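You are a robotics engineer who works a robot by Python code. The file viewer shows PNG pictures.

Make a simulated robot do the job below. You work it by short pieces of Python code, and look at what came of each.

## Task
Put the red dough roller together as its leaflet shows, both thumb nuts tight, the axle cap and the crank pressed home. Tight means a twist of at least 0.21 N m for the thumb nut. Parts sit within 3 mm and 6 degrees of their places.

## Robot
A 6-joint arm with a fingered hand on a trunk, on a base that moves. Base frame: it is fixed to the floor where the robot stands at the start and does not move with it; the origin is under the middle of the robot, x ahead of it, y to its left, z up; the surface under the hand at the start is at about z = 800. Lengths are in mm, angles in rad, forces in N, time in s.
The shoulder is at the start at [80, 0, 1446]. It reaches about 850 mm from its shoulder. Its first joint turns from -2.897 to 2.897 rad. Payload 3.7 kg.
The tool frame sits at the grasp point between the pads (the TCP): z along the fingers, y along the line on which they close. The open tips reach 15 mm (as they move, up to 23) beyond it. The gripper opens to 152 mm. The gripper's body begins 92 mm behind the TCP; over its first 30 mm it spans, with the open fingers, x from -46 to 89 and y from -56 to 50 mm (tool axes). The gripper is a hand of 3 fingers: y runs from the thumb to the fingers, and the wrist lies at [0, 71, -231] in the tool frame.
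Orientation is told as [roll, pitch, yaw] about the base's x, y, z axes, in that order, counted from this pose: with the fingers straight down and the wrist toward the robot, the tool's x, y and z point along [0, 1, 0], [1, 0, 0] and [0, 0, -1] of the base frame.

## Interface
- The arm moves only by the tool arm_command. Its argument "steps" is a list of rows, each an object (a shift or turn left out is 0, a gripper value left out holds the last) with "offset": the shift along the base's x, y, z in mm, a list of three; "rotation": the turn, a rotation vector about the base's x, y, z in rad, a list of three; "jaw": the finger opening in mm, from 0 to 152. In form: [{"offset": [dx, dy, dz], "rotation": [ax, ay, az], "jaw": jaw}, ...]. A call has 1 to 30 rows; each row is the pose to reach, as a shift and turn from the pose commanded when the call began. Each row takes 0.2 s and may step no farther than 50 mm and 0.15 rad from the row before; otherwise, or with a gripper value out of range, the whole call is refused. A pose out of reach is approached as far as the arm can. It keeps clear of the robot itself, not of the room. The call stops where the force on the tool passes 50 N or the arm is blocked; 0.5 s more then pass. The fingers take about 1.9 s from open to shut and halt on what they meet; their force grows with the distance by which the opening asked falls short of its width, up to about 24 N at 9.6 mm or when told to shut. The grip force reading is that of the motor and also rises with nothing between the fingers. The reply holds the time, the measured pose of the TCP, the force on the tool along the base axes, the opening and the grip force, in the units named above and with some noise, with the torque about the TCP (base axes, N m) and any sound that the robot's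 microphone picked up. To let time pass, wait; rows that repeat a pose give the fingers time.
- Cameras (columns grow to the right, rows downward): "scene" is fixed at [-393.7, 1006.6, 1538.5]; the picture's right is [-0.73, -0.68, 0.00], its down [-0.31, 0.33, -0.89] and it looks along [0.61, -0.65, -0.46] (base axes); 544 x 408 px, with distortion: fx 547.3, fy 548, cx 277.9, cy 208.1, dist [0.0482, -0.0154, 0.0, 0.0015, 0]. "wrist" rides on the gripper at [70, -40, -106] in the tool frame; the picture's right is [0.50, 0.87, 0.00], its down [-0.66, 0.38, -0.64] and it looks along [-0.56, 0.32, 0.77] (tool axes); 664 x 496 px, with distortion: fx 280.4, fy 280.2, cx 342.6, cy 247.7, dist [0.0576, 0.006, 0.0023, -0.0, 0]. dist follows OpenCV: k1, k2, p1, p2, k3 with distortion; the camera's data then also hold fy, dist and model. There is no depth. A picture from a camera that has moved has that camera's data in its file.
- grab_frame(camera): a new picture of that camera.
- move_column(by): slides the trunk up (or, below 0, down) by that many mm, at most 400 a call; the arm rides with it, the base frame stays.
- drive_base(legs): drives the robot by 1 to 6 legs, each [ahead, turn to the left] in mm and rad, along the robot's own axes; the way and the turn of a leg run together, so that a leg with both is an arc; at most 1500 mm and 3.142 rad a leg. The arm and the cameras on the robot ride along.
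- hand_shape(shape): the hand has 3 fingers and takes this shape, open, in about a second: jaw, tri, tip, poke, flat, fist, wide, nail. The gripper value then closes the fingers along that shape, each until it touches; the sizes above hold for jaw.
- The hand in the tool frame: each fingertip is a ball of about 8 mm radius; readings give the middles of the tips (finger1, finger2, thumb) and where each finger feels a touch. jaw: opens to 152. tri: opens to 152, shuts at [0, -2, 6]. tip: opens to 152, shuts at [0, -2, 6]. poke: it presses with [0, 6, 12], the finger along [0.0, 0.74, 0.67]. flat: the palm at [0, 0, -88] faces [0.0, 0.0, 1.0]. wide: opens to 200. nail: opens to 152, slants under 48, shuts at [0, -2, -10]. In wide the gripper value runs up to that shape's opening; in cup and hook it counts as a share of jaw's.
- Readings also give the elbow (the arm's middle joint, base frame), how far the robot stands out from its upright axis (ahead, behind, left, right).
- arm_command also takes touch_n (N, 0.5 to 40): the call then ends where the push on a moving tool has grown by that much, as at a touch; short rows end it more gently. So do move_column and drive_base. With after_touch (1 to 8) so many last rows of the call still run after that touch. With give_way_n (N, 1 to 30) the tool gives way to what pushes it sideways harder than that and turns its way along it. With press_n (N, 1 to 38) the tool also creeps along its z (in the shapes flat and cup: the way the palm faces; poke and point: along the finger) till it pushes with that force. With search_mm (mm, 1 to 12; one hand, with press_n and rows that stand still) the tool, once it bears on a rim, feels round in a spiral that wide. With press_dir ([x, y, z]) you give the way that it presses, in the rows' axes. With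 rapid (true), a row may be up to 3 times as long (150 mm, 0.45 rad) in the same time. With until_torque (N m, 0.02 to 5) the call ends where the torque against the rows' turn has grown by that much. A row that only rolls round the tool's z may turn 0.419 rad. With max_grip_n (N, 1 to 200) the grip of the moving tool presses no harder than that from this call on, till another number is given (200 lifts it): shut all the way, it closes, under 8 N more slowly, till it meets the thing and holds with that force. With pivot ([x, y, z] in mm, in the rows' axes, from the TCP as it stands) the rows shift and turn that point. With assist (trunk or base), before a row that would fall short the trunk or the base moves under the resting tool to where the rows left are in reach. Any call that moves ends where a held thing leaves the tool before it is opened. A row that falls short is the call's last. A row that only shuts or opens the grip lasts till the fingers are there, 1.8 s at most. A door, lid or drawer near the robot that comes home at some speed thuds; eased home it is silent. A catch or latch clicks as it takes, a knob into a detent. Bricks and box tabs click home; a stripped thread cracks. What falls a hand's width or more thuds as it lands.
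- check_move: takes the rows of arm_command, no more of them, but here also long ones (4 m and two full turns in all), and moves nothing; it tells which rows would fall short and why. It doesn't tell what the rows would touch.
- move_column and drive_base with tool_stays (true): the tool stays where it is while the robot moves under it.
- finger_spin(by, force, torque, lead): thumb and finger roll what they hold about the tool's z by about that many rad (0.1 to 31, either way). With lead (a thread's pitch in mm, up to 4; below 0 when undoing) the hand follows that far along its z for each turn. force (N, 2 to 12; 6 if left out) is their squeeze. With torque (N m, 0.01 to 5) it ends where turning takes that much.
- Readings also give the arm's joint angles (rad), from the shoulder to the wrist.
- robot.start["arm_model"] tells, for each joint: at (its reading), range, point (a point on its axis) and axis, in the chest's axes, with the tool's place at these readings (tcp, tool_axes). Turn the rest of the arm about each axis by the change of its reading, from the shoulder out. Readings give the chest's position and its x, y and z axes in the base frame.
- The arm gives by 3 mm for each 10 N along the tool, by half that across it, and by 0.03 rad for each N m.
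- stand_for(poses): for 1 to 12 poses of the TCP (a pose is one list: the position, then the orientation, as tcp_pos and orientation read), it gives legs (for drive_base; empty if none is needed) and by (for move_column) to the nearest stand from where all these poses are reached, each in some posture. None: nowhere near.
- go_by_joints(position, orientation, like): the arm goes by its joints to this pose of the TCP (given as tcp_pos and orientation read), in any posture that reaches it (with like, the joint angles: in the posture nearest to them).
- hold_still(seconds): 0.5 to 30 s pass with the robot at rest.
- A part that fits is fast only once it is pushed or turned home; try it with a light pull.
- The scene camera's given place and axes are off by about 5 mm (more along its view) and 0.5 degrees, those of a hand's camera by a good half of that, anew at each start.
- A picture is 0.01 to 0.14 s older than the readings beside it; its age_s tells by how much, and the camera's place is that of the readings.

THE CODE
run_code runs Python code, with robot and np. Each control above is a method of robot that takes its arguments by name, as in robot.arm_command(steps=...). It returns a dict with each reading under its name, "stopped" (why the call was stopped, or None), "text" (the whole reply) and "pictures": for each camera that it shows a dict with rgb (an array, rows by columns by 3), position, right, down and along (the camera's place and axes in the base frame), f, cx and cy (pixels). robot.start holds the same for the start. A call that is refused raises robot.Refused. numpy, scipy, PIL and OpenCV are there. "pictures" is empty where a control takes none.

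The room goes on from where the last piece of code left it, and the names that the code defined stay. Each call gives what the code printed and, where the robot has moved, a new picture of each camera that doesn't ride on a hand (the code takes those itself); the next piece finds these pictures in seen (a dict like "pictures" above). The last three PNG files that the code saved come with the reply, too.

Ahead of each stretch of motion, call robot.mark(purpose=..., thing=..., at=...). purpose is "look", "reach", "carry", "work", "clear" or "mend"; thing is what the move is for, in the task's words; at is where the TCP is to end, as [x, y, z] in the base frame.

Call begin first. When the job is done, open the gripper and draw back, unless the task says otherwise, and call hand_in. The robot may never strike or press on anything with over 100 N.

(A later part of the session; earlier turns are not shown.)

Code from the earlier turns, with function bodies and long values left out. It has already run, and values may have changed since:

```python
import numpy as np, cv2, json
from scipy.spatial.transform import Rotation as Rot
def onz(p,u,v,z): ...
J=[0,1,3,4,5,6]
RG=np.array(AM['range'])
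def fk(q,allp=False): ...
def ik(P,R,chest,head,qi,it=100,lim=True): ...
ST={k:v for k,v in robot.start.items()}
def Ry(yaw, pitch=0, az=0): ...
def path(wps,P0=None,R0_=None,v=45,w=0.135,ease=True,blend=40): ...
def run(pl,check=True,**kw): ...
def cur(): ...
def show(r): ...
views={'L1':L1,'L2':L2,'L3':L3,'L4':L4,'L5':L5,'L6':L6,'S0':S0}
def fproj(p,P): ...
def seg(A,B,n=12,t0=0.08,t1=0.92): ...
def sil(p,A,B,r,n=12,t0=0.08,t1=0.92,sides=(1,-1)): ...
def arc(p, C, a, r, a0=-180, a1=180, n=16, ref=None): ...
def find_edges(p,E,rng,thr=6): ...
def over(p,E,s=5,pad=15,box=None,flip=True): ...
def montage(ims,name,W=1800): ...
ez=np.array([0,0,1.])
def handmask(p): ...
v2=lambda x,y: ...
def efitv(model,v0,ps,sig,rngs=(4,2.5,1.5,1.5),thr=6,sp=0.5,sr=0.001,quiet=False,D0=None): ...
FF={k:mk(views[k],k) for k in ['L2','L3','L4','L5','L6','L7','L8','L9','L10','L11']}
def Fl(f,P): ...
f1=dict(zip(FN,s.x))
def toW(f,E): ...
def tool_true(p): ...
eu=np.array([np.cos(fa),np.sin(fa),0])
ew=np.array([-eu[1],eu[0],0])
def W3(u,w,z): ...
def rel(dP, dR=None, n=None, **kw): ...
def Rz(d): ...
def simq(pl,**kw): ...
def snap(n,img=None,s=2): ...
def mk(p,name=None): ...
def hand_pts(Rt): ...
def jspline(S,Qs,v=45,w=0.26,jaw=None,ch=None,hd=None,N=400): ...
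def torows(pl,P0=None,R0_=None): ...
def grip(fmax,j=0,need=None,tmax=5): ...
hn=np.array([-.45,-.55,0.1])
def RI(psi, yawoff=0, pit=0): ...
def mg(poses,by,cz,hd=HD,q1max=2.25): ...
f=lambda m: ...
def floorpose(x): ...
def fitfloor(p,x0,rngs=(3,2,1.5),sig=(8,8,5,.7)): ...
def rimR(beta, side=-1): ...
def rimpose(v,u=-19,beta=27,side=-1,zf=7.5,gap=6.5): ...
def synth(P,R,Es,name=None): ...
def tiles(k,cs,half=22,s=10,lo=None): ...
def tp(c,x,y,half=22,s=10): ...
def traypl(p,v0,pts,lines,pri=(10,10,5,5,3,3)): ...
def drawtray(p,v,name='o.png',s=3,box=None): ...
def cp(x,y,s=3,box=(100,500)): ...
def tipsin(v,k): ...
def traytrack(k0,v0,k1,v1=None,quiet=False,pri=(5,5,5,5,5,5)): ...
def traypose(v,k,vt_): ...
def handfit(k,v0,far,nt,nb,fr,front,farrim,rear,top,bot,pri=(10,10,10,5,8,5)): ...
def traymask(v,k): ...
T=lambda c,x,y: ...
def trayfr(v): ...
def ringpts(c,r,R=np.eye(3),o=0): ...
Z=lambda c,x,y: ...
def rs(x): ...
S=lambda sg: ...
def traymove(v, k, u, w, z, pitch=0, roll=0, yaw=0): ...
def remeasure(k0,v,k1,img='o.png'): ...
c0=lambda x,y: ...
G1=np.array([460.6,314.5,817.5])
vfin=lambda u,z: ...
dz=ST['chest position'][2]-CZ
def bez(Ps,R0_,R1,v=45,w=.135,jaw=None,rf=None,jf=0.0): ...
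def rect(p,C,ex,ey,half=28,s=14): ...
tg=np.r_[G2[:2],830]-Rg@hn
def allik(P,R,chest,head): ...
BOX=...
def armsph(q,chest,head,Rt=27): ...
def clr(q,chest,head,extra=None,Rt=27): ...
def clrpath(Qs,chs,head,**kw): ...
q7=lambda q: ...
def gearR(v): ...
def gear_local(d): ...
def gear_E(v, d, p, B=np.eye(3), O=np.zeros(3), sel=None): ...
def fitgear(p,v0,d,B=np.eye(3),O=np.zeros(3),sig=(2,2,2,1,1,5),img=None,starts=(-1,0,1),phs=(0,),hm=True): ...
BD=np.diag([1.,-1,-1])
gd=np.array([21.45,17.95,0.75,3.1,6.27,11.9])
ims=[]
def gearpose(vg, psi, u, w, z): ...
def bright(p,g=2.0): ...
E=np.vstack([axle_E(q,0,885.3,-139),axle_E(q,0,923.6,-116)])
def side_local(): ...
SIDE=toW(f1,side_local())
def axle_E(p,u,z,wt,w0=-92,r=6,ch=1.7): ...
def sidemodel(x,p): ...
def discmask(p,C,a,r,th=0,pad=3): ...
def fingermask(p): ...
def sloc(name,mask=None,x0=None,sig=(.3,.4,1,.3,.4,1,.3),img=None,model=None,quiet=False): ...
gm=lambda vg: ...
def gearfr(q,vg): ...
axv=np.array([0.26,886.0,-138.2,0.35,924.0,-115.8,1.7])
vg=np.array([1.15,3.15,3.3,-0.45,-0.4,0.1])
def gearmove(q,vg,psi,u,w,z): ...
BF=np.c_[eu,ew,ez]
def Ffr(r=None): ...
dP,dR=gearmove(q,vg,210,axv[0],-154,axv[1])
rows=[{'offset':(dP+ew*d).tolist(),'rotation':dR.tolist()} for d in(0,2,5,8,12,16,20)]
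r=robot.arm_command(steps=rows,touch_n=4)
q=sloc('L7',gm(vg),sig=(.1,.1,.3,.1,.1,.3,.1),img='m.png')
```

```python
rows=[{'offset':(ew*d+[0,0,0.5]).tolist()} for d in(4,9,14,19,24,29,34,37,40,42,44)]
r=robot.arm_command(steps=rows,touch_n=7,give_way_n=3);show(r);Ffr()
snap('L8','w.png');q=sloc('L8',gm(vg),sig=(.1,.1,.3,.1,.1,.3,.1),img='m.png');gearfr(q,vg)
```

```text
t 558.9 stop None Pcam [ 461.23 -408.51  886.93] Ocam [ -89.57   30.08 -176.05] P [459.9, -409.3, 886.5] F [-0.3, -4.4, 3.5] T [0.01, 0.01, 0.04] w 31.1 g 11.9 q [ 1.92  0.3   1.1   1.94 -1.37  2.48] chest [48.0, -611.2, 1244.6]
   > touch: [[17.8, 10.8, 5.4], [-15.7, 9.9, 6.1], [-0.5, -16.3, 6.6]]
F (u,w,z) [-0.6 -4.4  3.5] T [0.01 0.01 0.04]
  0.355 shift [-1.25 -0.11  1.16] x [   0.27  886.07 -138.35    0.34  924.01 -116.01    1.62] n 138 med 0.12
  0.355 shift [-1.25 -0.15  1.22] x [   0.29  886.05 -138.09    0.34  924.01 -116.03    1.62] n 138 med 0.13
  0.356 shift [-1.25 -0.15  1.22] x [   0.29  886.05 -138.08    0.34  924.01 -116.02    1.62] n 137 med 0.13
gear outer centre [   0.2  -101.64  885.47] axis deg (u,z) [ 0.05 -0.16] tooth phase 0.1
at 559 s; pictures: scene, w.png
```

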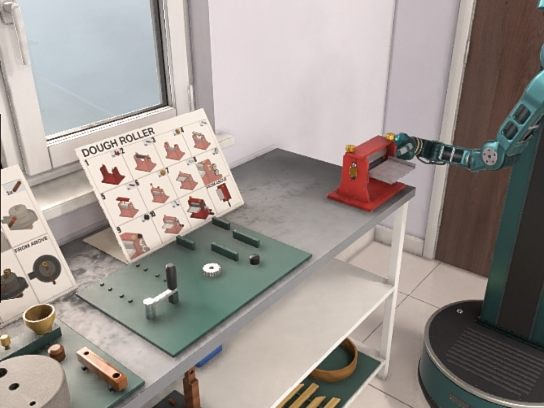

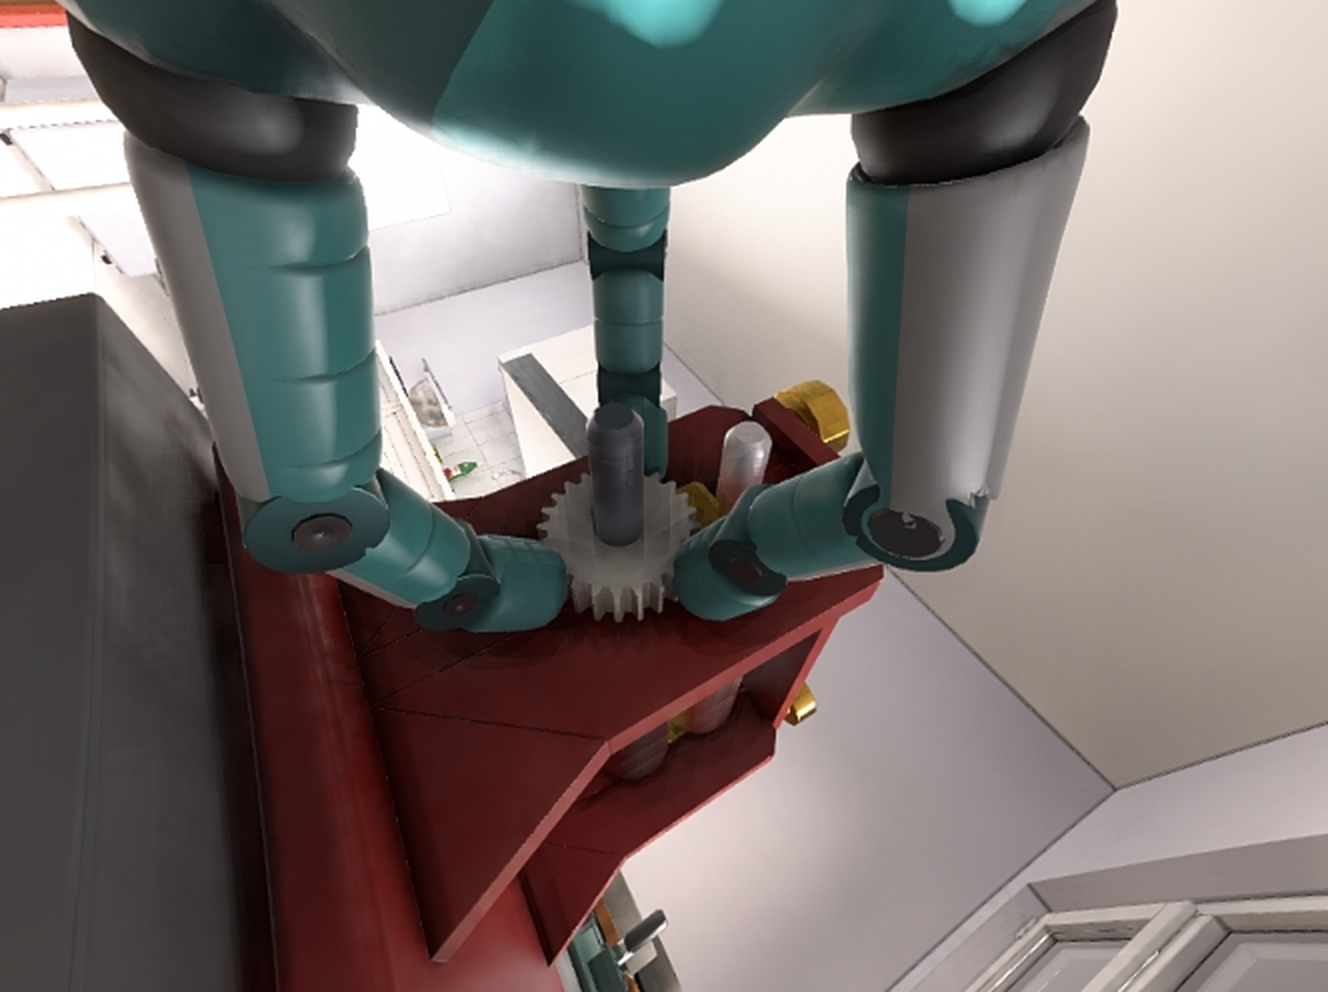

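```python
robot.mark(purpose='work',thing='gear',at=(cur()[0]+ew).round(1).tolist())
r=robot.arm_command(steps=[{'offset':(ew*d+[0,0,.4]).tolist()} for d in(1,2,2)]);show(r);Ffr()
snap('L9');q=sloc('L9',gm(vg),sig=(.1,.1,.5,.1,.1,.5,.1));v9g=fitgear(q,vg,gd-[.1,.1,.1,.1,0,0],q['tool'][1],q['tool'][0]);gearfr(q,v9g)
montage([over(q,E[:1]*0+1e5,s=8,box=(270,160,400,300))],'m.png')
```

```text
t 559.6 stop None Pcam [ 461.39 -408.01  886.95] Ocam [ -89.64   30.07 -176.12] P [460.0, -408.8, 886.6] F [-0.8, -7.3, 1.4] T [0.04, 0.03, 0.01] w 31.6 g 11.6 q [ 1.92  0.3   1.1   1.94 -1.37  2.48] chest [46.5, -613.5, 1243.2]
   > touch: [[17.3, 9.7, 6.3], [-16.3, 10.2, 6.0], [-0.1, -15.9, 6.0]]
F (u,w,z) [-1.3 -7.2  1.4] T [0.04 0.03 0.01]
  0.356 shift [-1.28 -0.09  1.12] x [   0.29  886.07 -138.26    0.36  924.01 -116.02    1.59] n 138 med 0.12
  0.357 shift [-1.31 -0.08  1.14] x [   0.29  886.06 -137.98    0.35  924.01 -116.04    1.62] n 140 med 0.13
  0.358 shift [-1.31 -0.09  1.13] x [   0.29  886.06 -137.99    0.35  924.01 -116.05    1.62] n 139 med 0.13
  0.291 [ 1.36  2.86  1.59 -0.19 -1.22  0.03]
  0.291 [ 1.39  2.84  1.54 -0.17 -1.17  0.03]
  0.293 [ 1.39  2.84  1.54 -0.15 -1.17  0.04]
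gear outer centre [   0.74 -102.85  885.52] axis deg (u,z) [-0.1   0.76] tooth phase 0.2
at 560 s; pictures: scene, m.png
```

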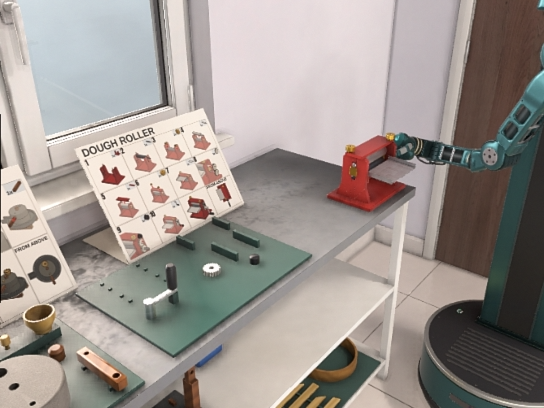

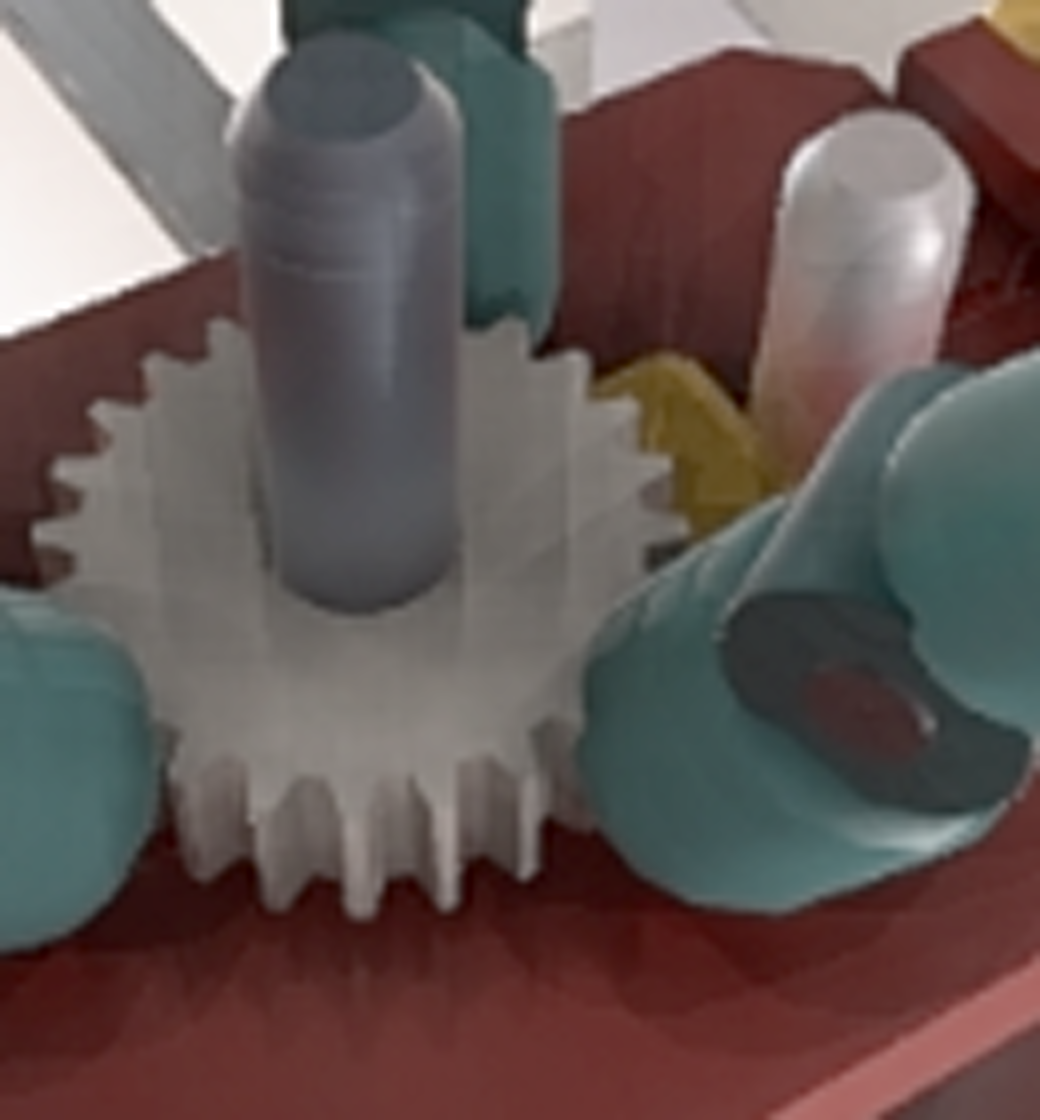

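```python
czs=(1050,1100,1150,1200,1244)
for psi in(270,262,150):
  for z,w0 in((924,-175),(886,-200)):
    print(psi,z,[(by,[f(mg([(W3(0,-104,z),RI(psi)),(W3(0,w0,z),RI(psi))],by,cz)) for cz in czs]) for by in(-610,-660,-710,-760)])
CP=np.array([417.5,215.6,818]);KH=np.array([429.3,509,832])
for nm,G,bys in(('cap',CP,(-330,-280,-230)),('g1',G1,(-230,-200,-170)),('crank',KH,(-50,0,50,100))):
    for yaw in(-86,180):
        print(nm,yaw,[(by,[f(mg([(G,Ry(yaw)),(G+[0,0,70],Ry(yaw))],by,cz)) for cz in czs]) for by in bys])
```

```text
270 924 [(-610, ['0.32', '0.25', '0.11', '  . ', '  . ']), (-660, ['0.42', '0.35', '0.22', '0.08', '  . ']), (-710, ['0.53', '0.45', '0.33', '0.19', '0.05']), (-760, ['0.61', '0.54', '0.43', '0.30', '0.16'])]
270 886 [(-610, ['0.22', '0.09', '  . ', '  . ', '  . ']), (-660, ['0.33', '0.20', '0.06', '  . ', '  . ']), (-710, ['0.43', '0.31', '0.17', '0.01', '  . ']), (-760, ['0.52', '0.41', '0.28', '0.13', '  . '])]
262 924 [(-610, ['0.31', '0.31', '0.21', '0.06', '  . ']), (-660, ['0.41', '0.41', '0.32', '0.18', '0.04']), (-710, ['0.52', '0.52', '0.42', '0.30', '0.16']), (-760, ['0.64', '0.63', '0.52', '0.40', '0.27'])]
262 886 [(-610, ['0.27', '0.18', '0.03', '  . ', '  . ']), (-660, ['0.36', '0.30', '0.16', '  . ', '  . ']), (-710, ['0.47', '0.40', '0.27', '0.12', '  . ']), (-760, ['0.58', '0.50', '0.38', '0.24', '0.05'])]
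150 924 [(-610, ['0.26', '0.26', '0.26', '0.26', '0.26']), (-660, ['0.31', '0.37', '0.37', '0.37', '0.37']), (-710, ['0.36', '0.44', '0.49', '0.49', '0.49']), (-760, ['0.42', '0.51', '0.60', '0.62', '0.62'])]
150 886 [(-610, ['0.21', '0.21', '0.21', '0.21', '0.21']), (-660, ['0.31', '0.31', '0.31', '0.31', '0.31']), (-710, ['0.39', '0.43', '0.43', '0.43', '0.43']), (-760, ['0.45', '0.53', '0.55', '0.55', '0.55'])]
cap -86 [(-330, ['0.30', '0.35', '0.43', '0.53', '0.38']), (-280, ['0.14', '0.20', '0.28', '0.38', '0.48']), (-230, ['0.01', '0.08', '0.16', '0.26', '0.36'])]
cap 180 [(-330, ['0.28', '0.34', '0.41', '0.51', '0.28']), (-280, ['0.14', '0.21', '0.29', '0.39', '0.49']), (-230, ['0.04', '0.12', '0.21', '0.31', '0.41'])]
g1 -86 [(-230, ['0.18', '0.24', '  . ', '  . ', '  . ']), (-200, ['0.36', '0.41', '0.47', '0.25', '  . ']), (-170, ['0.25', '0.30', '0.38', '0.48', '0.33'])]
g1 180 [(-230, ['0.26', '0.30', '  . ', '  . ', '  . ']), (-200, ['0.37', '0.43', '0.50', '0.39', '  . ']), (-170, ['0.28', '0.34', '0.42', '0.52', '0.50'])]
crank -86 [(-50, ['0.25', '0.36', '0.23', '  . ', '  . ']), (0, ['0.26', '0.31', '0.38', '0.47', '0.42']), (50, ['0.11', '0.17', '0.24', '0.33', '0.42']), (100, ['  . ', '0.05', '0.13', '0.21', '0.31'])]
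crank 180 [(-50, ['0.18', '0.32', '0.15', '  . ', '  . ']), (0, ['0.27', '0.32', '0.40', '0.49', '0.49']), (50, ['0.15', '0.21', '0.29', '0.39', '0.49']), (100, ['0.05', '0.12', '0.21', '0.32', '0.42'])]
at 560 s; pictures: none, as the robot has not moved
```

```python
from scipy.optimize import minimize
def clrmin(q,chest,head,extra=None,skip=()):
    S=armsph(q,chest,head)
    if extra is not None:
        Z=Rz(np.degrees(head));p,r=fk(np.array(q,float));S=np.vstack([S,np.c_[Z@p+chest+extra[:,:3]@(Z@r).T,extra[:,3]]])
    L=Fl(f1,S[:,:3]);return min((np.linalg.norm(np.maximum(np.maximum(np.array(lo)-L,L-np.array(hi)),0),axis=1)-S[:,3]).min() for n,(lo,hi) in BOX.items() if n not in skip)
BOX['gears']=([-21,-116,864],[21,-88,945])
HDr=1.640;chest=lambda by,cz:np.array([-0.0734*by+2,by,cz*1.])
CZ=1120;chP=chest(-195,CZ);chI=chest(-640,CZ)
qP=allik(G1+[0,0,70],Ry(-90),chP,HDr);qI=allik(W3(0,-185,924),RI(270),chI,HDr);print([q[J] for q in qP],[q[J] for q in qI]);qP=qP[0];qI=qI[0]
print(clr(allik(G1+[0,0,6],Ry(-90),chP,HDr)[0],chP,HDr));print(clr(allik(W3(0,-106,924),RI(270),chI,HDr)[0],chI,HDr))
def tlen(qa,qb,n=8):
    o=[fk(qa+(qb-qa)*t) for t in np.linspace(0,1,n)];return sum(max(np.linalg.norm(b[0]-a[0])/45,np.linalg.norm(Rot.from_matrix(b[1]@a[1].T).as_rotvec())/.135) for a,b in zip(o[:-1],o[1:]))
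def carrycost(x,qP,qI,chP,chI,extra=None,want=50):
    qC=q7(x);pen=0
    for t in np.linspace(0,1,9): pen+=max(0,want-clrmin(qC,chP+(chI-chP)*t,HDr,extra))**2
    for t in np.linspace(.15,.9,6): pen+=max(0,want-clrmin(qP+(qC-qP)*t,chP,HDr,extra))**2
    for t in np.linspace(.1,.7,5): pen+=max(0,want-10-clrmin(qC+(qI-qC)*t,chI,HDr,extra))**2
    lim=np.maximum(0,np.r_[RG[J,0]+.25-x,x-RG[J,1]+.25,x[0]-2.1]);return tlen(qP,qC)+tlen(qC,qI)+pen*.02+(lim**2).sum()*500
s=minimize(carrycost,[1.9,.8,1.9,1.4,-1.4,1.9],args=(qP,qI,chP,chI),method='Powell',options=dict(maxfev=2500,xtol=.01,ftol=1e-3));qC=q7(s.x);print(s.x,s.fun,tlen(qP,qC),tlen(qC,qI))
Z_=Rz(np.degrees(HDr));p,r=fk(qC);print('carry tcp',Fl(f1,Z_@p+chI)[0],(Z_@r)[:,2]);clrpath([qC]*12,[chP+(chI-chP)*t for t in np.linspace(0,1,12)],HDr)
clrpath([qP+(qC-qP)*t for t in np.linspace(0,1,12)],chP,HDr);clrpath([qC+(qI-qC)*t for t in np.linspace(0,1,12)],chI,HDr)
```

```text
[array([ 0.97,  1.18,  0.89,  0.53, -1.59,  2.39])] [array([ 1.99,  0.52,  1.22,  2.35, -1.77,  1.98])]
{'frame': (256, 6), 'tray': (257, 5), 'plate': (287, 7), 'table': (-13, 81), 'axles': (440, 5), 'gears': (428, 4)}
{'frame': (-17, 81), 'tray': (16, 81), 'plate': (77, 26), 'table': (77, 29), 'axles': (-22, 81), 'gears': (-22, 81)}
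[ 1.66  1.43  0.32  1.53 -1.7   1.84] 12.520475873342708 6.530202700073634 5.971766027648657
carry tcp [ 163.94  -64.89 1014.56] [-0.13  0.71 -0.69]
{'frame': (71, 3, 7), 'tray': (131, 3, 7), 'plate': (189, 7, 36), 'table': (179, 0, 81), 'axles': (124, 7, 10), 'gears': (108, 7, 10)}
{'frame': (100, 11, 7), 'tray': (162, 11, 7), 'plate': (237, 10, 7), 'table': (50, 0, 81), 'axles': (270, 11, 11), 'gears': (260, 11, 12)}
{'frame': (41, 8, 81), 'tray': (86, 11, 81), 'plate': (103, 8, 81), 'table': (99, 10, 81), 'axles': (15, 10, 81), 'gears': (32, 9, 81)}
at 560 s; pictures: none, as the robot has not moved
```

```python
cc=lambda x,*a:carrycost(x,*a)+500*max(0,.7-x[2])**2
s=minimize(cc,[1.7,1.2,.8,1.5,-1.7,1.9],args=(qP,qI,chP,chI),method='Powell',options=dict(maxfev=2500,xtol=.01,ftol=1e-3));qC=q7(s.x);print(s.x,s.fun,tlen(qP,qC),tlen(qC,qI))
p,r=fk(qC);print('carry tcp',Fl(f1,Z_@p+chI)[0],(Z_@r)[:,2]);clrpath([qC]*12,[chP+(chI-chP)*t for t in np.linspace(0,1,12)],HDr)
clrpath([qP+(qC-qP)*t for t in np.linspace(0,1,12)],chP,HDr);clrpath([qC+(qI-qC)*t for t in np.linspace(0,1,12)],chI,HDr)
qCarry=qC.copy()
ch=np.array([46.6,-610.4,1245.]);hd=ST['robot x, y, heading'][2];P,R=cur();qn=ik(P,R,ch,hd,np.array(ST['joint angles']))[0]
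q1_=ik(P-28*ew,R,ch,hd,qn)[0];q2_=ik(P-58*ew+[3,0,8],R,ch,hd,qn)[0]
pl=jspline([0,.1,.22,1],[qn,q1_,q2_,qCarry],v=45,w=.135,jaw=56,ch=ch);o=simq(pl,chest=ch);print(len(pl));
for x,p in zip(o,pl): print(Fl(f1,p[0])[0].round(),{k:v for k,v in clr(x[0],ch,hd,Rt=36).items() if k in('frame','table','gears')})
```

```text
[ 1.81  1.35  0.69  1.72 -1.76  2.12] 13.80538272873811 8.636794956417315 5.071212894990755
carry tcp [ 144.57 -144.35 1084.96] [-0.08  0.79 -0.61]
{'frame': (49, 1, 7), 'tray': (103, 2, 7), 'plate': (200, 1, 7), 'table': (206, 0, 7), 'axles': (109, 6, 7), 'gears': (88, 6, 7)}
{'frame': (56, 11, 7), 'tray': (114, 11, 7), 'plate': (199, 10, 7), 'table': (50, 0, 81), 'axles': (216, 11, 10), 'gears': (204, 11, 10)}
{'frame': (53, 7, 81), 'tray': (86, 11, 81), 'plate': (106, 11, 81), 'table': (99, 11, 81), 'axles': (17, 10, 81), 'gears': (37, 9, 81)}
max err 0.0 qmin [ 1.81  0.33  0.69  1.72 -1.76  2.12] qmax [ 2.05  1.35  1.06  1.94 -1.41  2.48] elbow zmin [ 178. -577.  934.]
13
[   3. -120.  886.] {'frame': (-4, 81), 'table': (15, 26), 'gears': (-22, 81)}
[   4. -148.  889.] {'frame': (24, 81), 'table': (29, 23), 'gears': (4, 81)}
[  17. -171.  912.] {'frame': (47, 81), 'table': (62, 21), 'gears': (27, 81)}
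[  38. -182.  941.] {'frame': (57, 81), 'table': (95, 20), 'gears': (40, 81)}
[  58. -188.  972.] {'frame': (65, 81), 'table': (127, 19), 'gears': (57, 81)}
[  76. -189. 1003.] {'frame': (74, 81), 'table': (158, 18), 'gears': (80, 81)}
[  94. -186. 1036.] {'frame': (90, 81), 'table': (191, 18), 'gears': (108, 81)}
[ 109. -179. 1069.] {'frame': (112, 81), 'table': (224, 18), 'gears': (137, 36)}
[ 122. -168. 1104.] {'frame': (138, 36), 'table': (259, 18), 'gears': (165, 36)}
[ 133. -154. 1139.] {'frame': (164, 36), 'table': (296, 18), 'gears': (195, 36)}
[ 141. -137. 1177.] {'frame': (193, 36), 'table': (336, 7), 'gears': (228, 36)}
[ 145. -125. 1199.] {'frame': (211, 36), 'table': (350, 7), 'gears': (247, 36)}
[ 146. -120. 1210.] {'frame': (220, 36), 'table': (356, 7), 'gears': (252, 7)}
at 560 s; pictures: none, as the robot has not moved
```

```python
robot.mark(purpose='clear',thing='gear',at=pl[-1][0].round(1).tolist())
P,R=cur()
pre=[(P-1.0*ew,R,44),(P-2.5*ew,R,52),(P-6*ew,R,54)]
r=run(pre+pl)
if not r['stopped']:
    robot.mark(purpose='reach',thing='gear',at=G1.round(1).tolist())
    r=robot.drive_base(legs=[[414,0.02]]);show(r);print(r['robot x, y, heading'])
    M0=snap('M0','w.png')
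```

```text
t 563.2 stop None Pcam [ 602.87 -408.94 1210.4 ] Ocam [ -5.35  52.3  -91.22] P [601.6, -409.9, 1208.6] F [0.3, 0.2, -0.4] T [-0.01, 0.01, -0.01] w 57.0 g 0.1 q [ 1.8   1.33  0.74  1.72 -1.75  2.15] chest [46.9, -610.1, 1244.8]
t 565.9 stop None Pcam [ 572.14   15.35 1211.85] Ocam [ -5.53  52.5  -90.18] P [570.5, 14.2, 1210.0] F [0.2, 0.1, 0.0] T [0.01, 0.01, -0.01] w 57.0 g 0.0 q [ 1.81  1.33  0.74  1.72 -1.75  2.15] chest [19.4, -196.9, 1243.8]
[19.6, -195.2, 1.648]
at 566 s; pictures: scene, w.png
```

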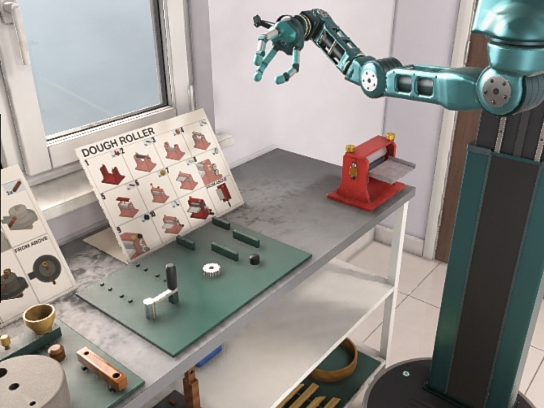

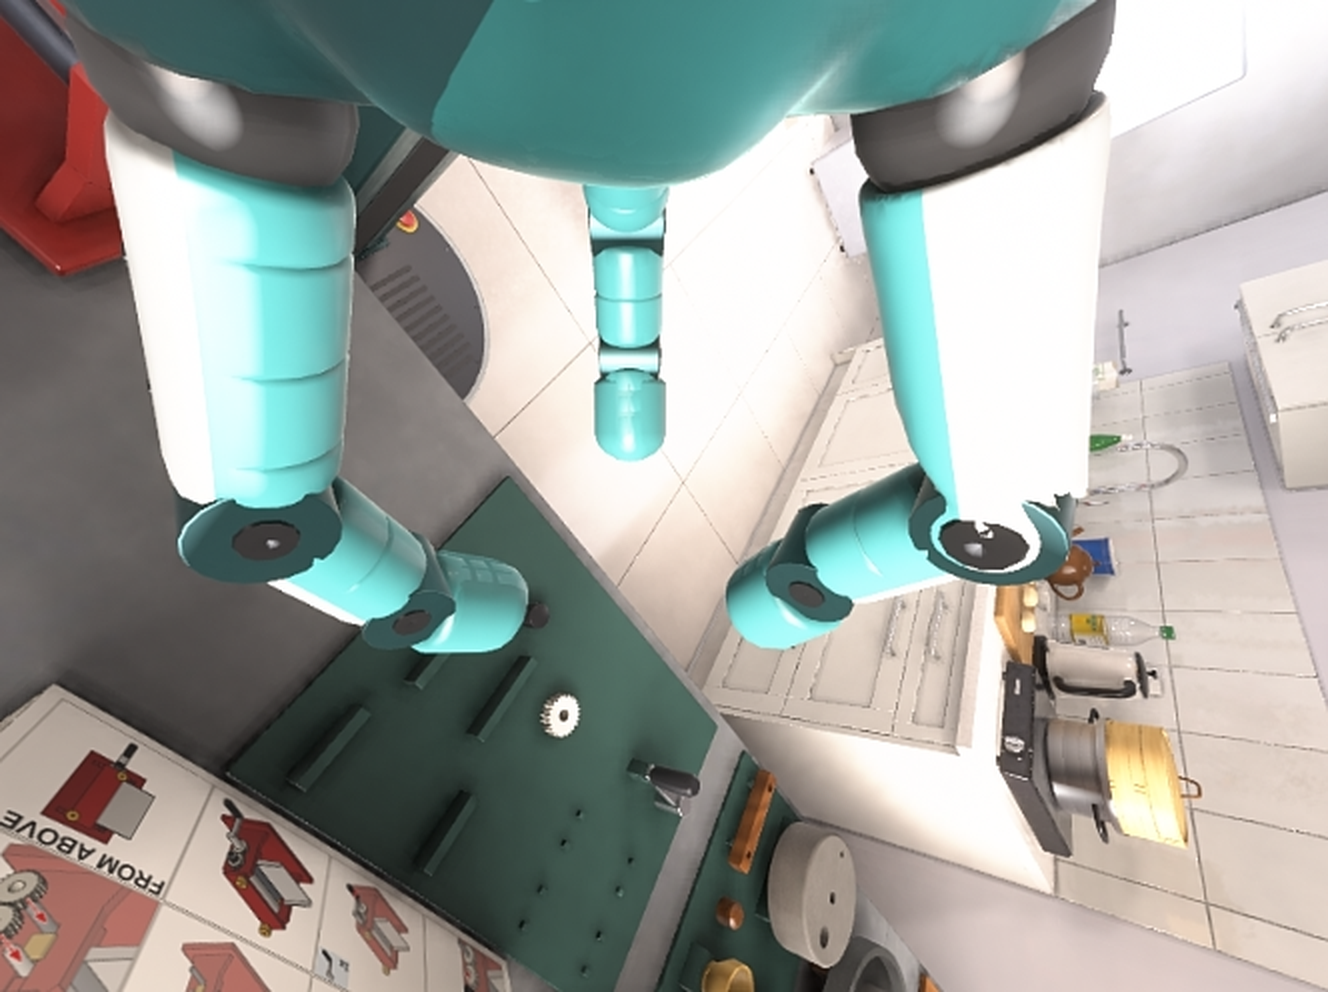

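```python
print(onz(M0,v2(563,715),820.6))
ch=np.array(ST['chest position']);hd=ST['robot x, y, heading'][2];P,R=cur();qn=ik(P,R,ch,hd,np.array(ST['joint angles']))[0]
dz=ch[2]-CZ;tg=G1+[0,0,58+dz];qT=ik(tg,Ry(-90),ch,hd,qP)[0];print(qT[J])
pl=jspline([0,1],[qn,qT],v=45,w=.135,jaw=56);pl[-1]=(tg,Ry(-90),56);o=simq(pl);clrpath([x[0] for x in o],ch,hd,Rt=36);print(len(pl))
r=run(pl)
r=robot.move_column(by=-dz);show(r)
M1=snap('M1','w.png');ims=[]
vg1=fitgear(M1,[0,0,0,0,0,0],gd,BD,np.array([460.6,314.5,820.6]),sig=(3,3,1,.1,.1,5),phs=(-5,0,5),img=ims,hm=False);montage(ims,'m.png')
```

```text
Traceback (most recent call last):
  File "code228", line 1, in <module>
    print(onz(M0,v2(563,715),820.6))
          ~~~^^^^^^^^^^^^^^^^^^^^^^
TypeError: onz() missing 1 required positional argument: 'z'
at 566 s; pictures: none, as the robot has not moved
```

```python
print(onz(M0,*v2(563,715),820.6))
ch=np.array(ST['chest position']);hd=ST['robot x, y, heading'][2];P,R=cur();qn=ik(P,R,ch,hd,np.array(ST['joint angles']))[0]
dz=ch[2]-CZ;tg=G1+[0,0,58+dz];qT=ik(tg,Ry(-90),ch,hd,qP)[0];print(qT[J])
pl=jspline([0,1],[qn,qT],v=45,w=.135,jaw=56);pl[-1]=(tg,Ry(-90),56);o=simq(pl);clrpath([x[0] for x in o],ch,hd,Rt=36);print(len(pl))
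r=run(pl)
r=robot.move_column(by=-dz);show(r)
M1=snap('M1','w.png');ims=[]
vg1=fitgear(M1,[0,0,0,0,0,0],gd,BD,np.array([460.6,314.5,820.6]),sig=(3,3,1,.1,.1,5),phs=(-5,0,5),img=ims,hm=False);montage(ims,'m.png')
```

```text
[461.38 313.65 820.6 ]
[ 0.97  1.16  0.89  0.52 -1.57  2.38]
max err 0.0 qmin [ 0.97  1.16  0.72  0.52 -1.74  2.15] qmax [ 1.78  1.34  0.89  1.68 -1.57  2.38] elbow zmin [ 268.   88. 1140.]
{'frame': (168, 0, 7), 'tray': (233, 0, 7), 'plate': (319, 2, 7), 'table': (162, 10, 81), 'axles': (305, 0, 7), 'gears': (290, 0, 7)}
11
t 568.5 stop None Pcam [458.48 316.85 997.71] Ocam [  0.06  -0.11 -90.05] P [458.2, 315.5, 996.3] F [0.2, 0.1, -0.1] T [-0.01, -0.02, 0.02] w 57.0 g 0.1 q [ 0.96  1.14  0.92  0.52 -1.57  2.39] chest [19.3, -194.4, 1244.3]
t 570.5 stop None Pcam [459.44 316.01 873.9 ] Ocam [  0.07   0.02 -89.98] P [458.8, 316.6, 874.9] F [-1.0, 0.0, -0.6] T [-0.03, 0.01, 0.0] w 57.0 g 0.1 q [ 0.96  1.15  0.92  0.52 -1.57  2.39] chest [20.5, -196.9, 1122.2]
  0.146 [ 1.13  1.26  1.38 -0.    0.01  3.7 ]
  0.150 [1.12 1.28 1.4  0.   0.01 3.71]
  0.153 [1.19 1.23 1.25 0.   0.01 3.7 ]
at 570 s; pictures: scene, w.png, m.png
```

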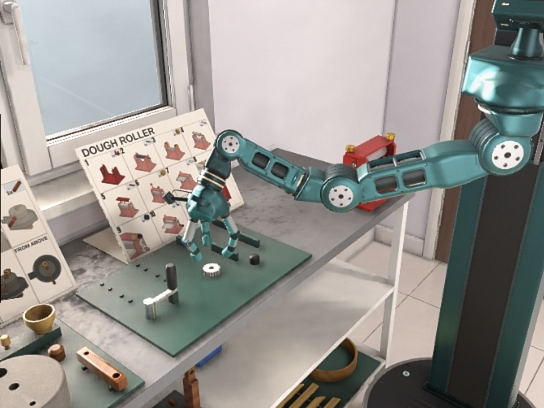

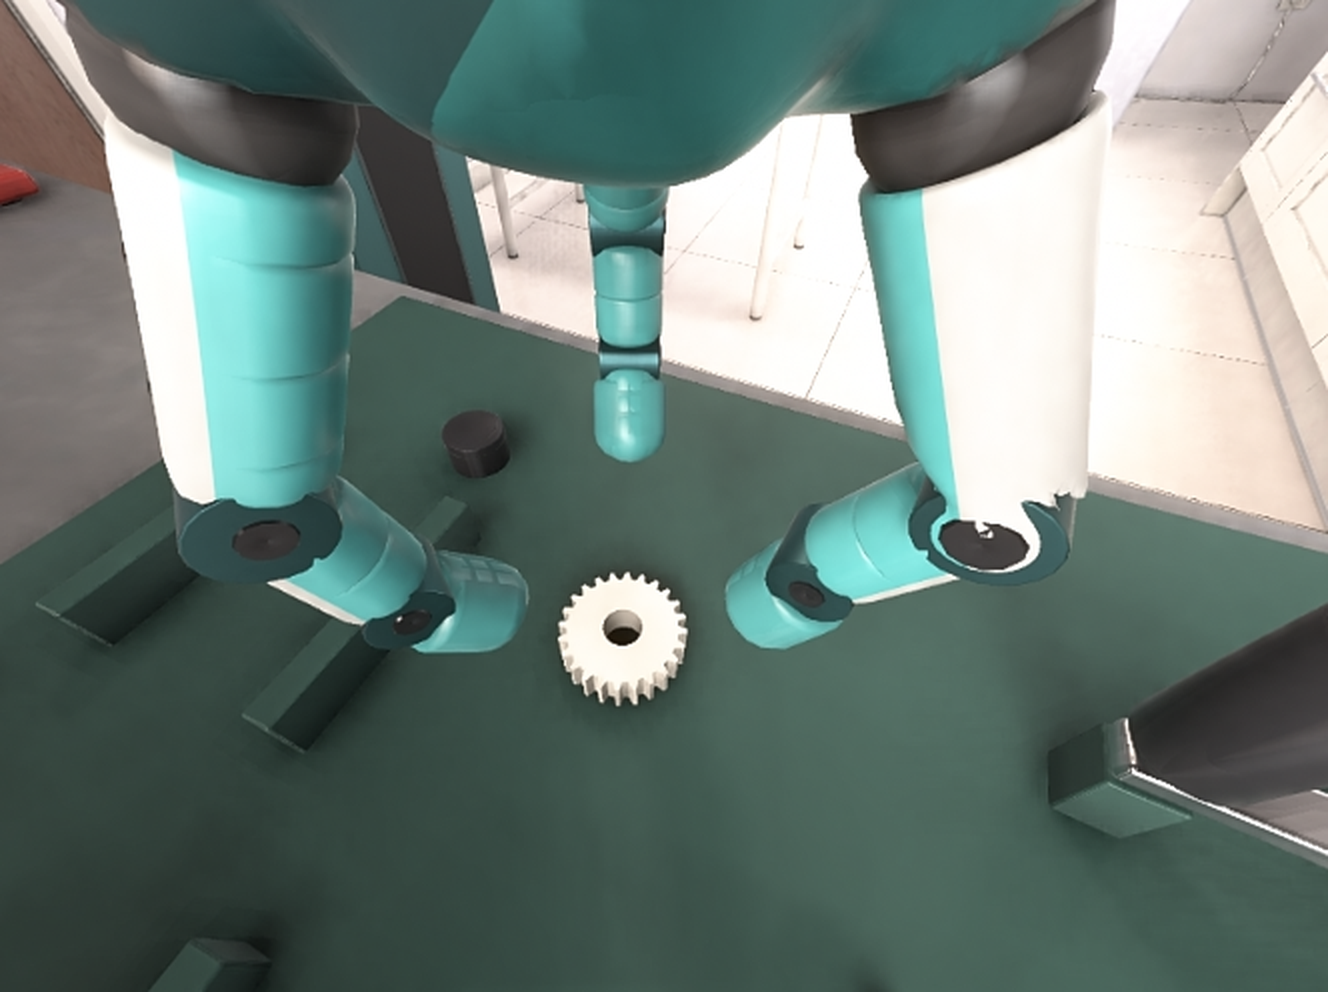

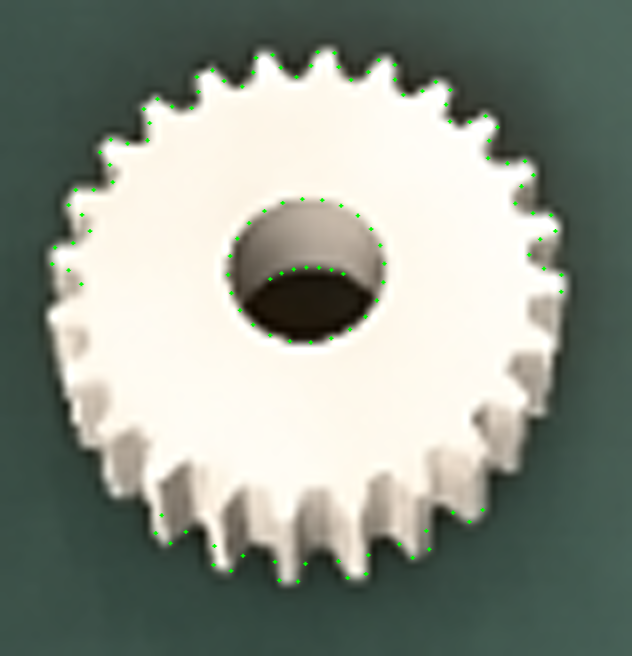

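```python
Rg=Ry(-86.2);tg=np.array([461.7,313.2,828.0])-Rg@hn
r=run(path([(tg,Rg,52)],v=20))
M2=snap('M2');ims=[];P,R=M2['tool']
vg1=fitgear(M2,np.r_[R.T@(np.array([461.7,313.2,819.5])-P),0,0,7.5],gd,R,P,sig=(3,3,1,.3,.3,5),phs=(-3,0,3),img=ims);montage(ims,'m.png')
```

```text
t 572.3 stop None Pcam [459.42 313.8  826.83] Ocam [ -0.07  -0.06 -86.18] P [459.6, 312.8, 827.1] F [1.2, -1.1, 1.0] T [0.01, 0.0, 0.03] w 51.3 g 0.0 q [ 0.97  1.09  0.84  0.56 -1.51  2.26] chest [20.6, -196.7, 1122.3]
  0.132 [ 1.45  0.09  6.71 -0.01  0.03  7.52]
  0.133 [ 1.42  0.11  6.74 -0.02  0.05  7.53]
  0.134 [ 1.38  0.13  6.81 -0.01  0.    7.54]
at 572 s; pictures: scene, m.png
```

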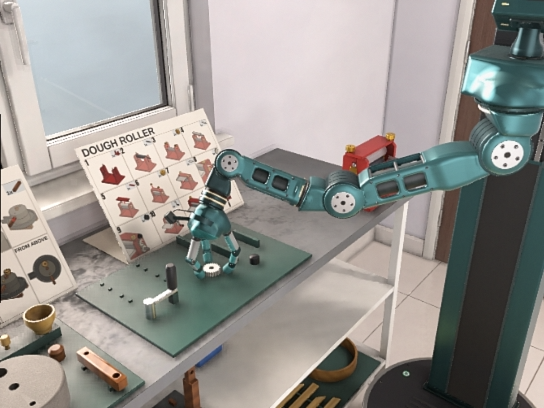

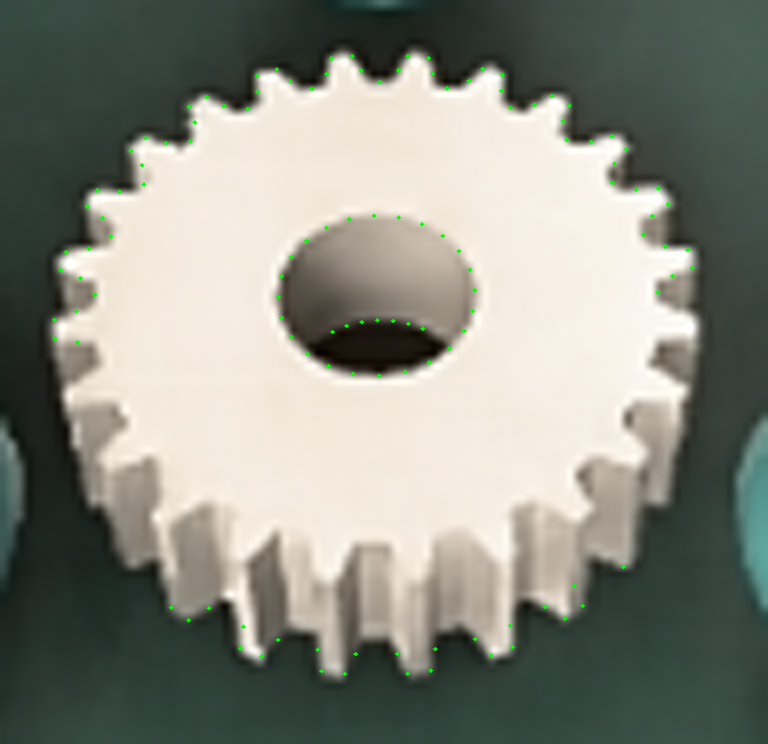

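```python
P,R=M2['tool'];d=R@np.array([1.4,-0.2,2.9])
r=robot.arm_command(steps=[{'offset':(d*.6).tolist(),'jaw':48},{'offset':d.tolist(),'jaw':45}]);show(r)
r=grip(12)
M3=snap('M3');ims=[];P,R=M3['tool']
vg1=fitgear(M3,[0,0.5,3.5,0,0,7.5],gd,R,P,phs=(-5,0,5),img=ims);montage(ims,'m.png')
```

```text
t 573.2 stop None Pcam [461.97 314.29 824.4 ] Ocam [ -0.08  -0.15 -86.22] P [461.1, 313.4, 824.5] F [1.0, -0.4, 0.9] T [0.04, 0.0, -0.01] w 44.2 g 0.0 q [ 0.97  1.1   0.82  0.56 -1.49  2.26] chest [20.6, -196.7, 1122.3]
t 574.3 stop None Pcam [462.17 314.28 824.11] Ocam [ -0.08  -0.15 -86.22] P [461.2, 313.4, 824.2] F [0.6, 0.0, 1.2] T [0.03, 0.0, 0.03] w 32.8 g 8.9 q [ 0.97  1.1   0.82  0.56 -1.49  2.26] chest [20.6, -196.6, 1122.3]
   > mean force: [0.15, 0.18, 0.3]
   > touch: [[15.9, 9.6, 5.9], [-16.7, 8.1, 6.0], [1.4, -18.5, 6.2]]
tips [[21.1, 12.2, 5.5], [-21.8, 12.0, 5.7], [0.2, -24.4, 5.2]]
  0.274 [ 0.04  0.12  3.88 -0.56  0.17  7.92]
  0.275 [ 0.    0.15  3.94 -0.56  0.12  7.94]
  0.275 [ 0.02  0.14  3.92 -0.56  0.14  7.93]
at 574 s; pictures: scene, m.png
```

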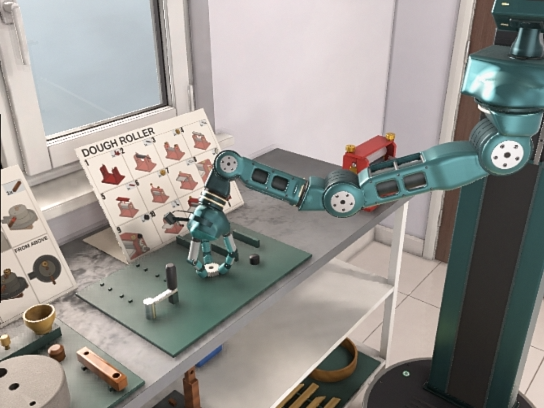

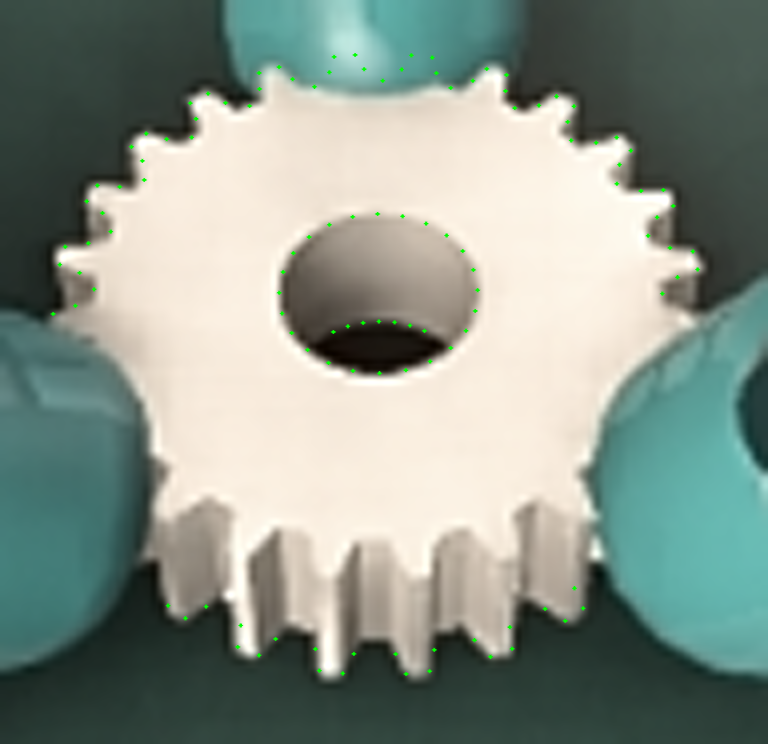

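```python
def tocarry(up=70,qC=None,v=45,extra=None):
    qC=qCarry if qC is None else qC
    ch=np.array(ST['chest position']);hd=ST['robot x, y, heading'][2];P,R=cur();qn=ik(P,R,ch,hd,np.array(ST['joint angles']))[0];qU=ik(P+[0,0,up],R,ch,hd,qn)[0]
    pl=jspline([0,.18,1],[qn,qU,qC],v=v,w=.135);o=simq(pl);clrpath([x[0] for x in o[2:]],ch,hd,extra=extra);print(len(pl),[p[0].round().tolist() for p in pl[:4]]);return pl
pl=tocarry()
robot.mark(purpose='carry',thing='gear',at=W3(0,-106,924).round(1).tolist())
r=run(pl)
if r and not r['stopped'] and r['grip_force']>8 and r['gripper_width']>25:
    ch=np.array(ST['chest position']);qn=np.array(ST['joint angles']);hd=ST['robot x, y, heading'][2];Q=[qn]*12;chs=[ch+(chI-chP)*t for t in np.linspace(0,1,12)];clrpath(Q,chs,hd)
    if min(clrmin(qn,c,hd) for c in chs)>30:
        r=robot.drive_base(legs=[[-446,-0.016]]);show(r);print(r['robot x, y, heading'])
M4=snap('M4','w.png')
```

```text
max err 0.0 qmin [ 0.97  1.13  0.69  0.56 -1.76  2.12] qmax [ 1.81  1.35  0.85  1.72 -1.51  2.33] elbow zmin [ 267.   85. 1008.]
{'frame': (57, 10, 7), 'tray': (116, 10, 7), 'plate': (203, 10, 7), 'table': (72, 0, 81), 'axles': (218, 10, 10), 'gears': (206, 10, 10)}
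13 [[463.0, 315.0, 839.0], [463.0, 315.0, 869.0], [465.0, 311.0, 909.0], [481.0, 287.0, 940.0]]
t 577.5 stop None Pcam [ 575.23   11.05 1086.15] Ocam [ -5.26  52.43 -90.2 ] P [574.7, 9.0, 1087.6] F [0.2, -0.1, -1.1] T [0.01, -0.03, 0.0] w 33.1 g 12.0 q [ 1.82  1.35  0.7   1.72 -1.76  2.13] chest [20.6, -196.7, 1122.3]
   > touch: [[16.1, 8.4, 6.2], [-16.5, 9.2, 5.4], [0.2, -18.7, 5.9]]
{'frame': (49, 1, 7), 'tray': (104, 2, 7), 'plate': (201, 1, 7), 'table': (207, 0, 7), 'axles': (108, 6, 7), 'gears': (88, 6, 7)}
t 580.2 stop None Pcam [ 608.49 -435.72 1087.9 ] Ocam [ -5.51  52.37 -91.13] P [607.0, -436.5, 1086.0] F [0.1, -0.3, -0.1] T [0.0, 0.01, 0.01] w 33.1 g 11.7 q [ 1.82  1.35  0.7   1.72 -1.76  2.13] chest [50.3, -634.8, 1120.8]
   > touch: [[16.6, 9.5, 4.7], [-15.9, 9.1, 6.4], [0.1, -19.3, 6.0]]
[48.7, -632.0, 1.633]
at 580 s; pictures: scene, w.png
```

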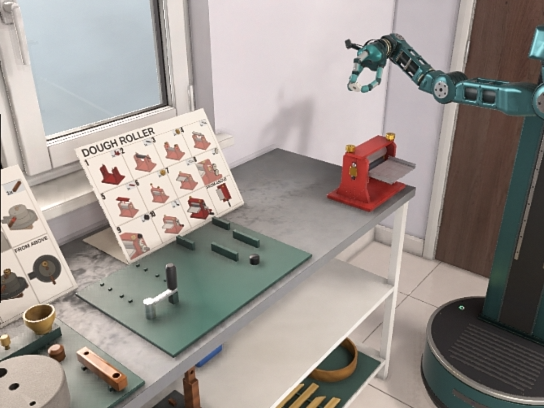

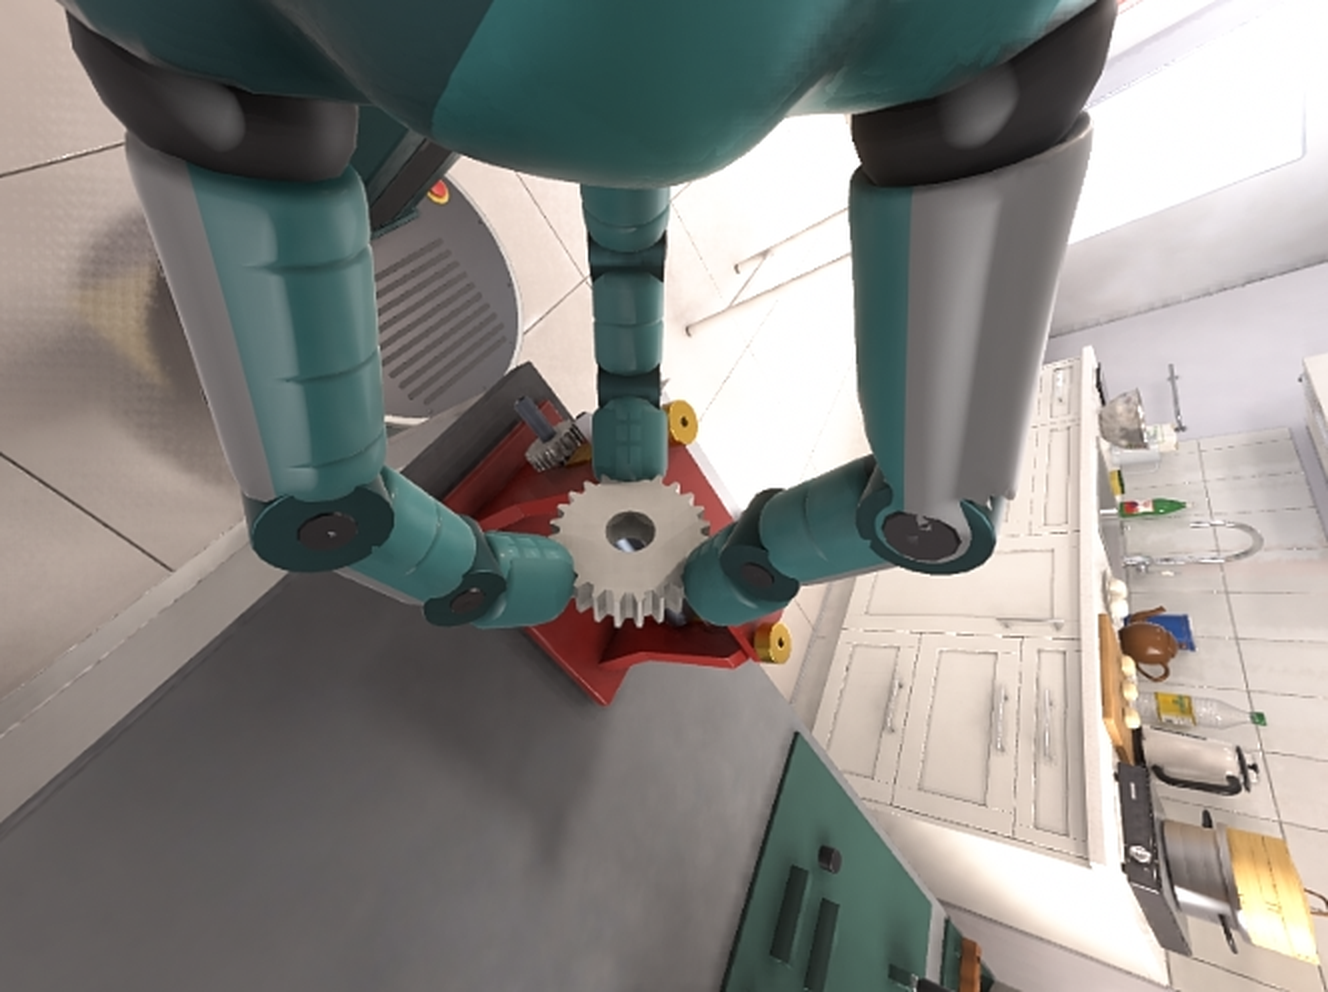

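```python
vg=np.array([0,0.15,3.8,-0.5,0.1,7.9])
def fromcarry(Pt,Rt,extra=None,via=None,v=40):
    ch=np.array(ST['chest position']);hd=ST['robot x, y, heading'][2];P,R=cur();qn=ik(P,R,ch,hd,np.array(ST['joint angles']))[0]
    qI=min(allik(Pt,Rt,ch,hd),key=lambda q:np.abs(q-qn).sum());print(qI[J])
    pl=jspline([0,1],[qn,qI],v=v,w=.135) if via is None else jspline([0,via[0],1],[qn,ik(via[1],via[2],ch,hd,qI)[0],qI],v=v,w=.135)
    pl[-1]=(Pt,Rt,None);o=simq(pl);clrpath([x[0] for x in o],ch,hd,extra=extra);print([Fl(f1,p[0])[0].round().tolist() for p in pl]);return pl
pl=fromcarry(*gearpose(vg,270,axv[3],-196,axv[4]))
print(robot.check_move(steps=torows(pl))['text'][:200])
r=run(pl)
snap('M5','w.png')
```

```text
[ 2.02  0.55  1.17  2.36 -1.81  1.99]
max err 0.0 qmin [ 1.83  0.55  0.7   1.75 -1.81  1.99] qmax [ 2.02  1.32  1.17  2.36 -1.76  2.11] elbow zmin [ 238. -633.  848.]
{'frame': (63, 4, 81), 'tray': (101, 7, 81), 'plate': (115, 7, 81), 'table': (105, 7, 81), 'axles': (31, 6, 81), 'gears': (50, 5, 81)}
[[144.0, -147.0, 1075.0], [134.0, -154.0, 1051.0], [115.0, -165.0, 1018.0], [92.0, -175.0, 989.0], [64.0, -185.0, 963.0], [33.0, -193.0, 941.0], [10.0, -198.0, 929.0], [0.0, -200.0, 924.0]]
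every row is in reach
fingertips at the last pose, as now bent (base frame): [[485.0, -499.0, 911.0], [444.0, -501.0, 911.0], [464.0, -500.0, 948.0]]
t 582.4 stop None Pcam [ 461.23 -501.42  924.1 ] Ocam [179.36  89.08  93.29] P [460.8, -502.9, 923.3] F [-0.7, 0.3, -0.7] T [0.0, 0.02, -0.01] w 33.1 g 12.2 q [ 2.02  0.53  1.19  2.37 -1.81  1.99] chest [50.7, -635.7, 1122.2]
   > touch: [[16.2, 8.8, 5.7], [-16.1, 9.3, 6.7], [0.6, -18.1, 5.8]]
at 582 s; pictures: scene, w.png
```

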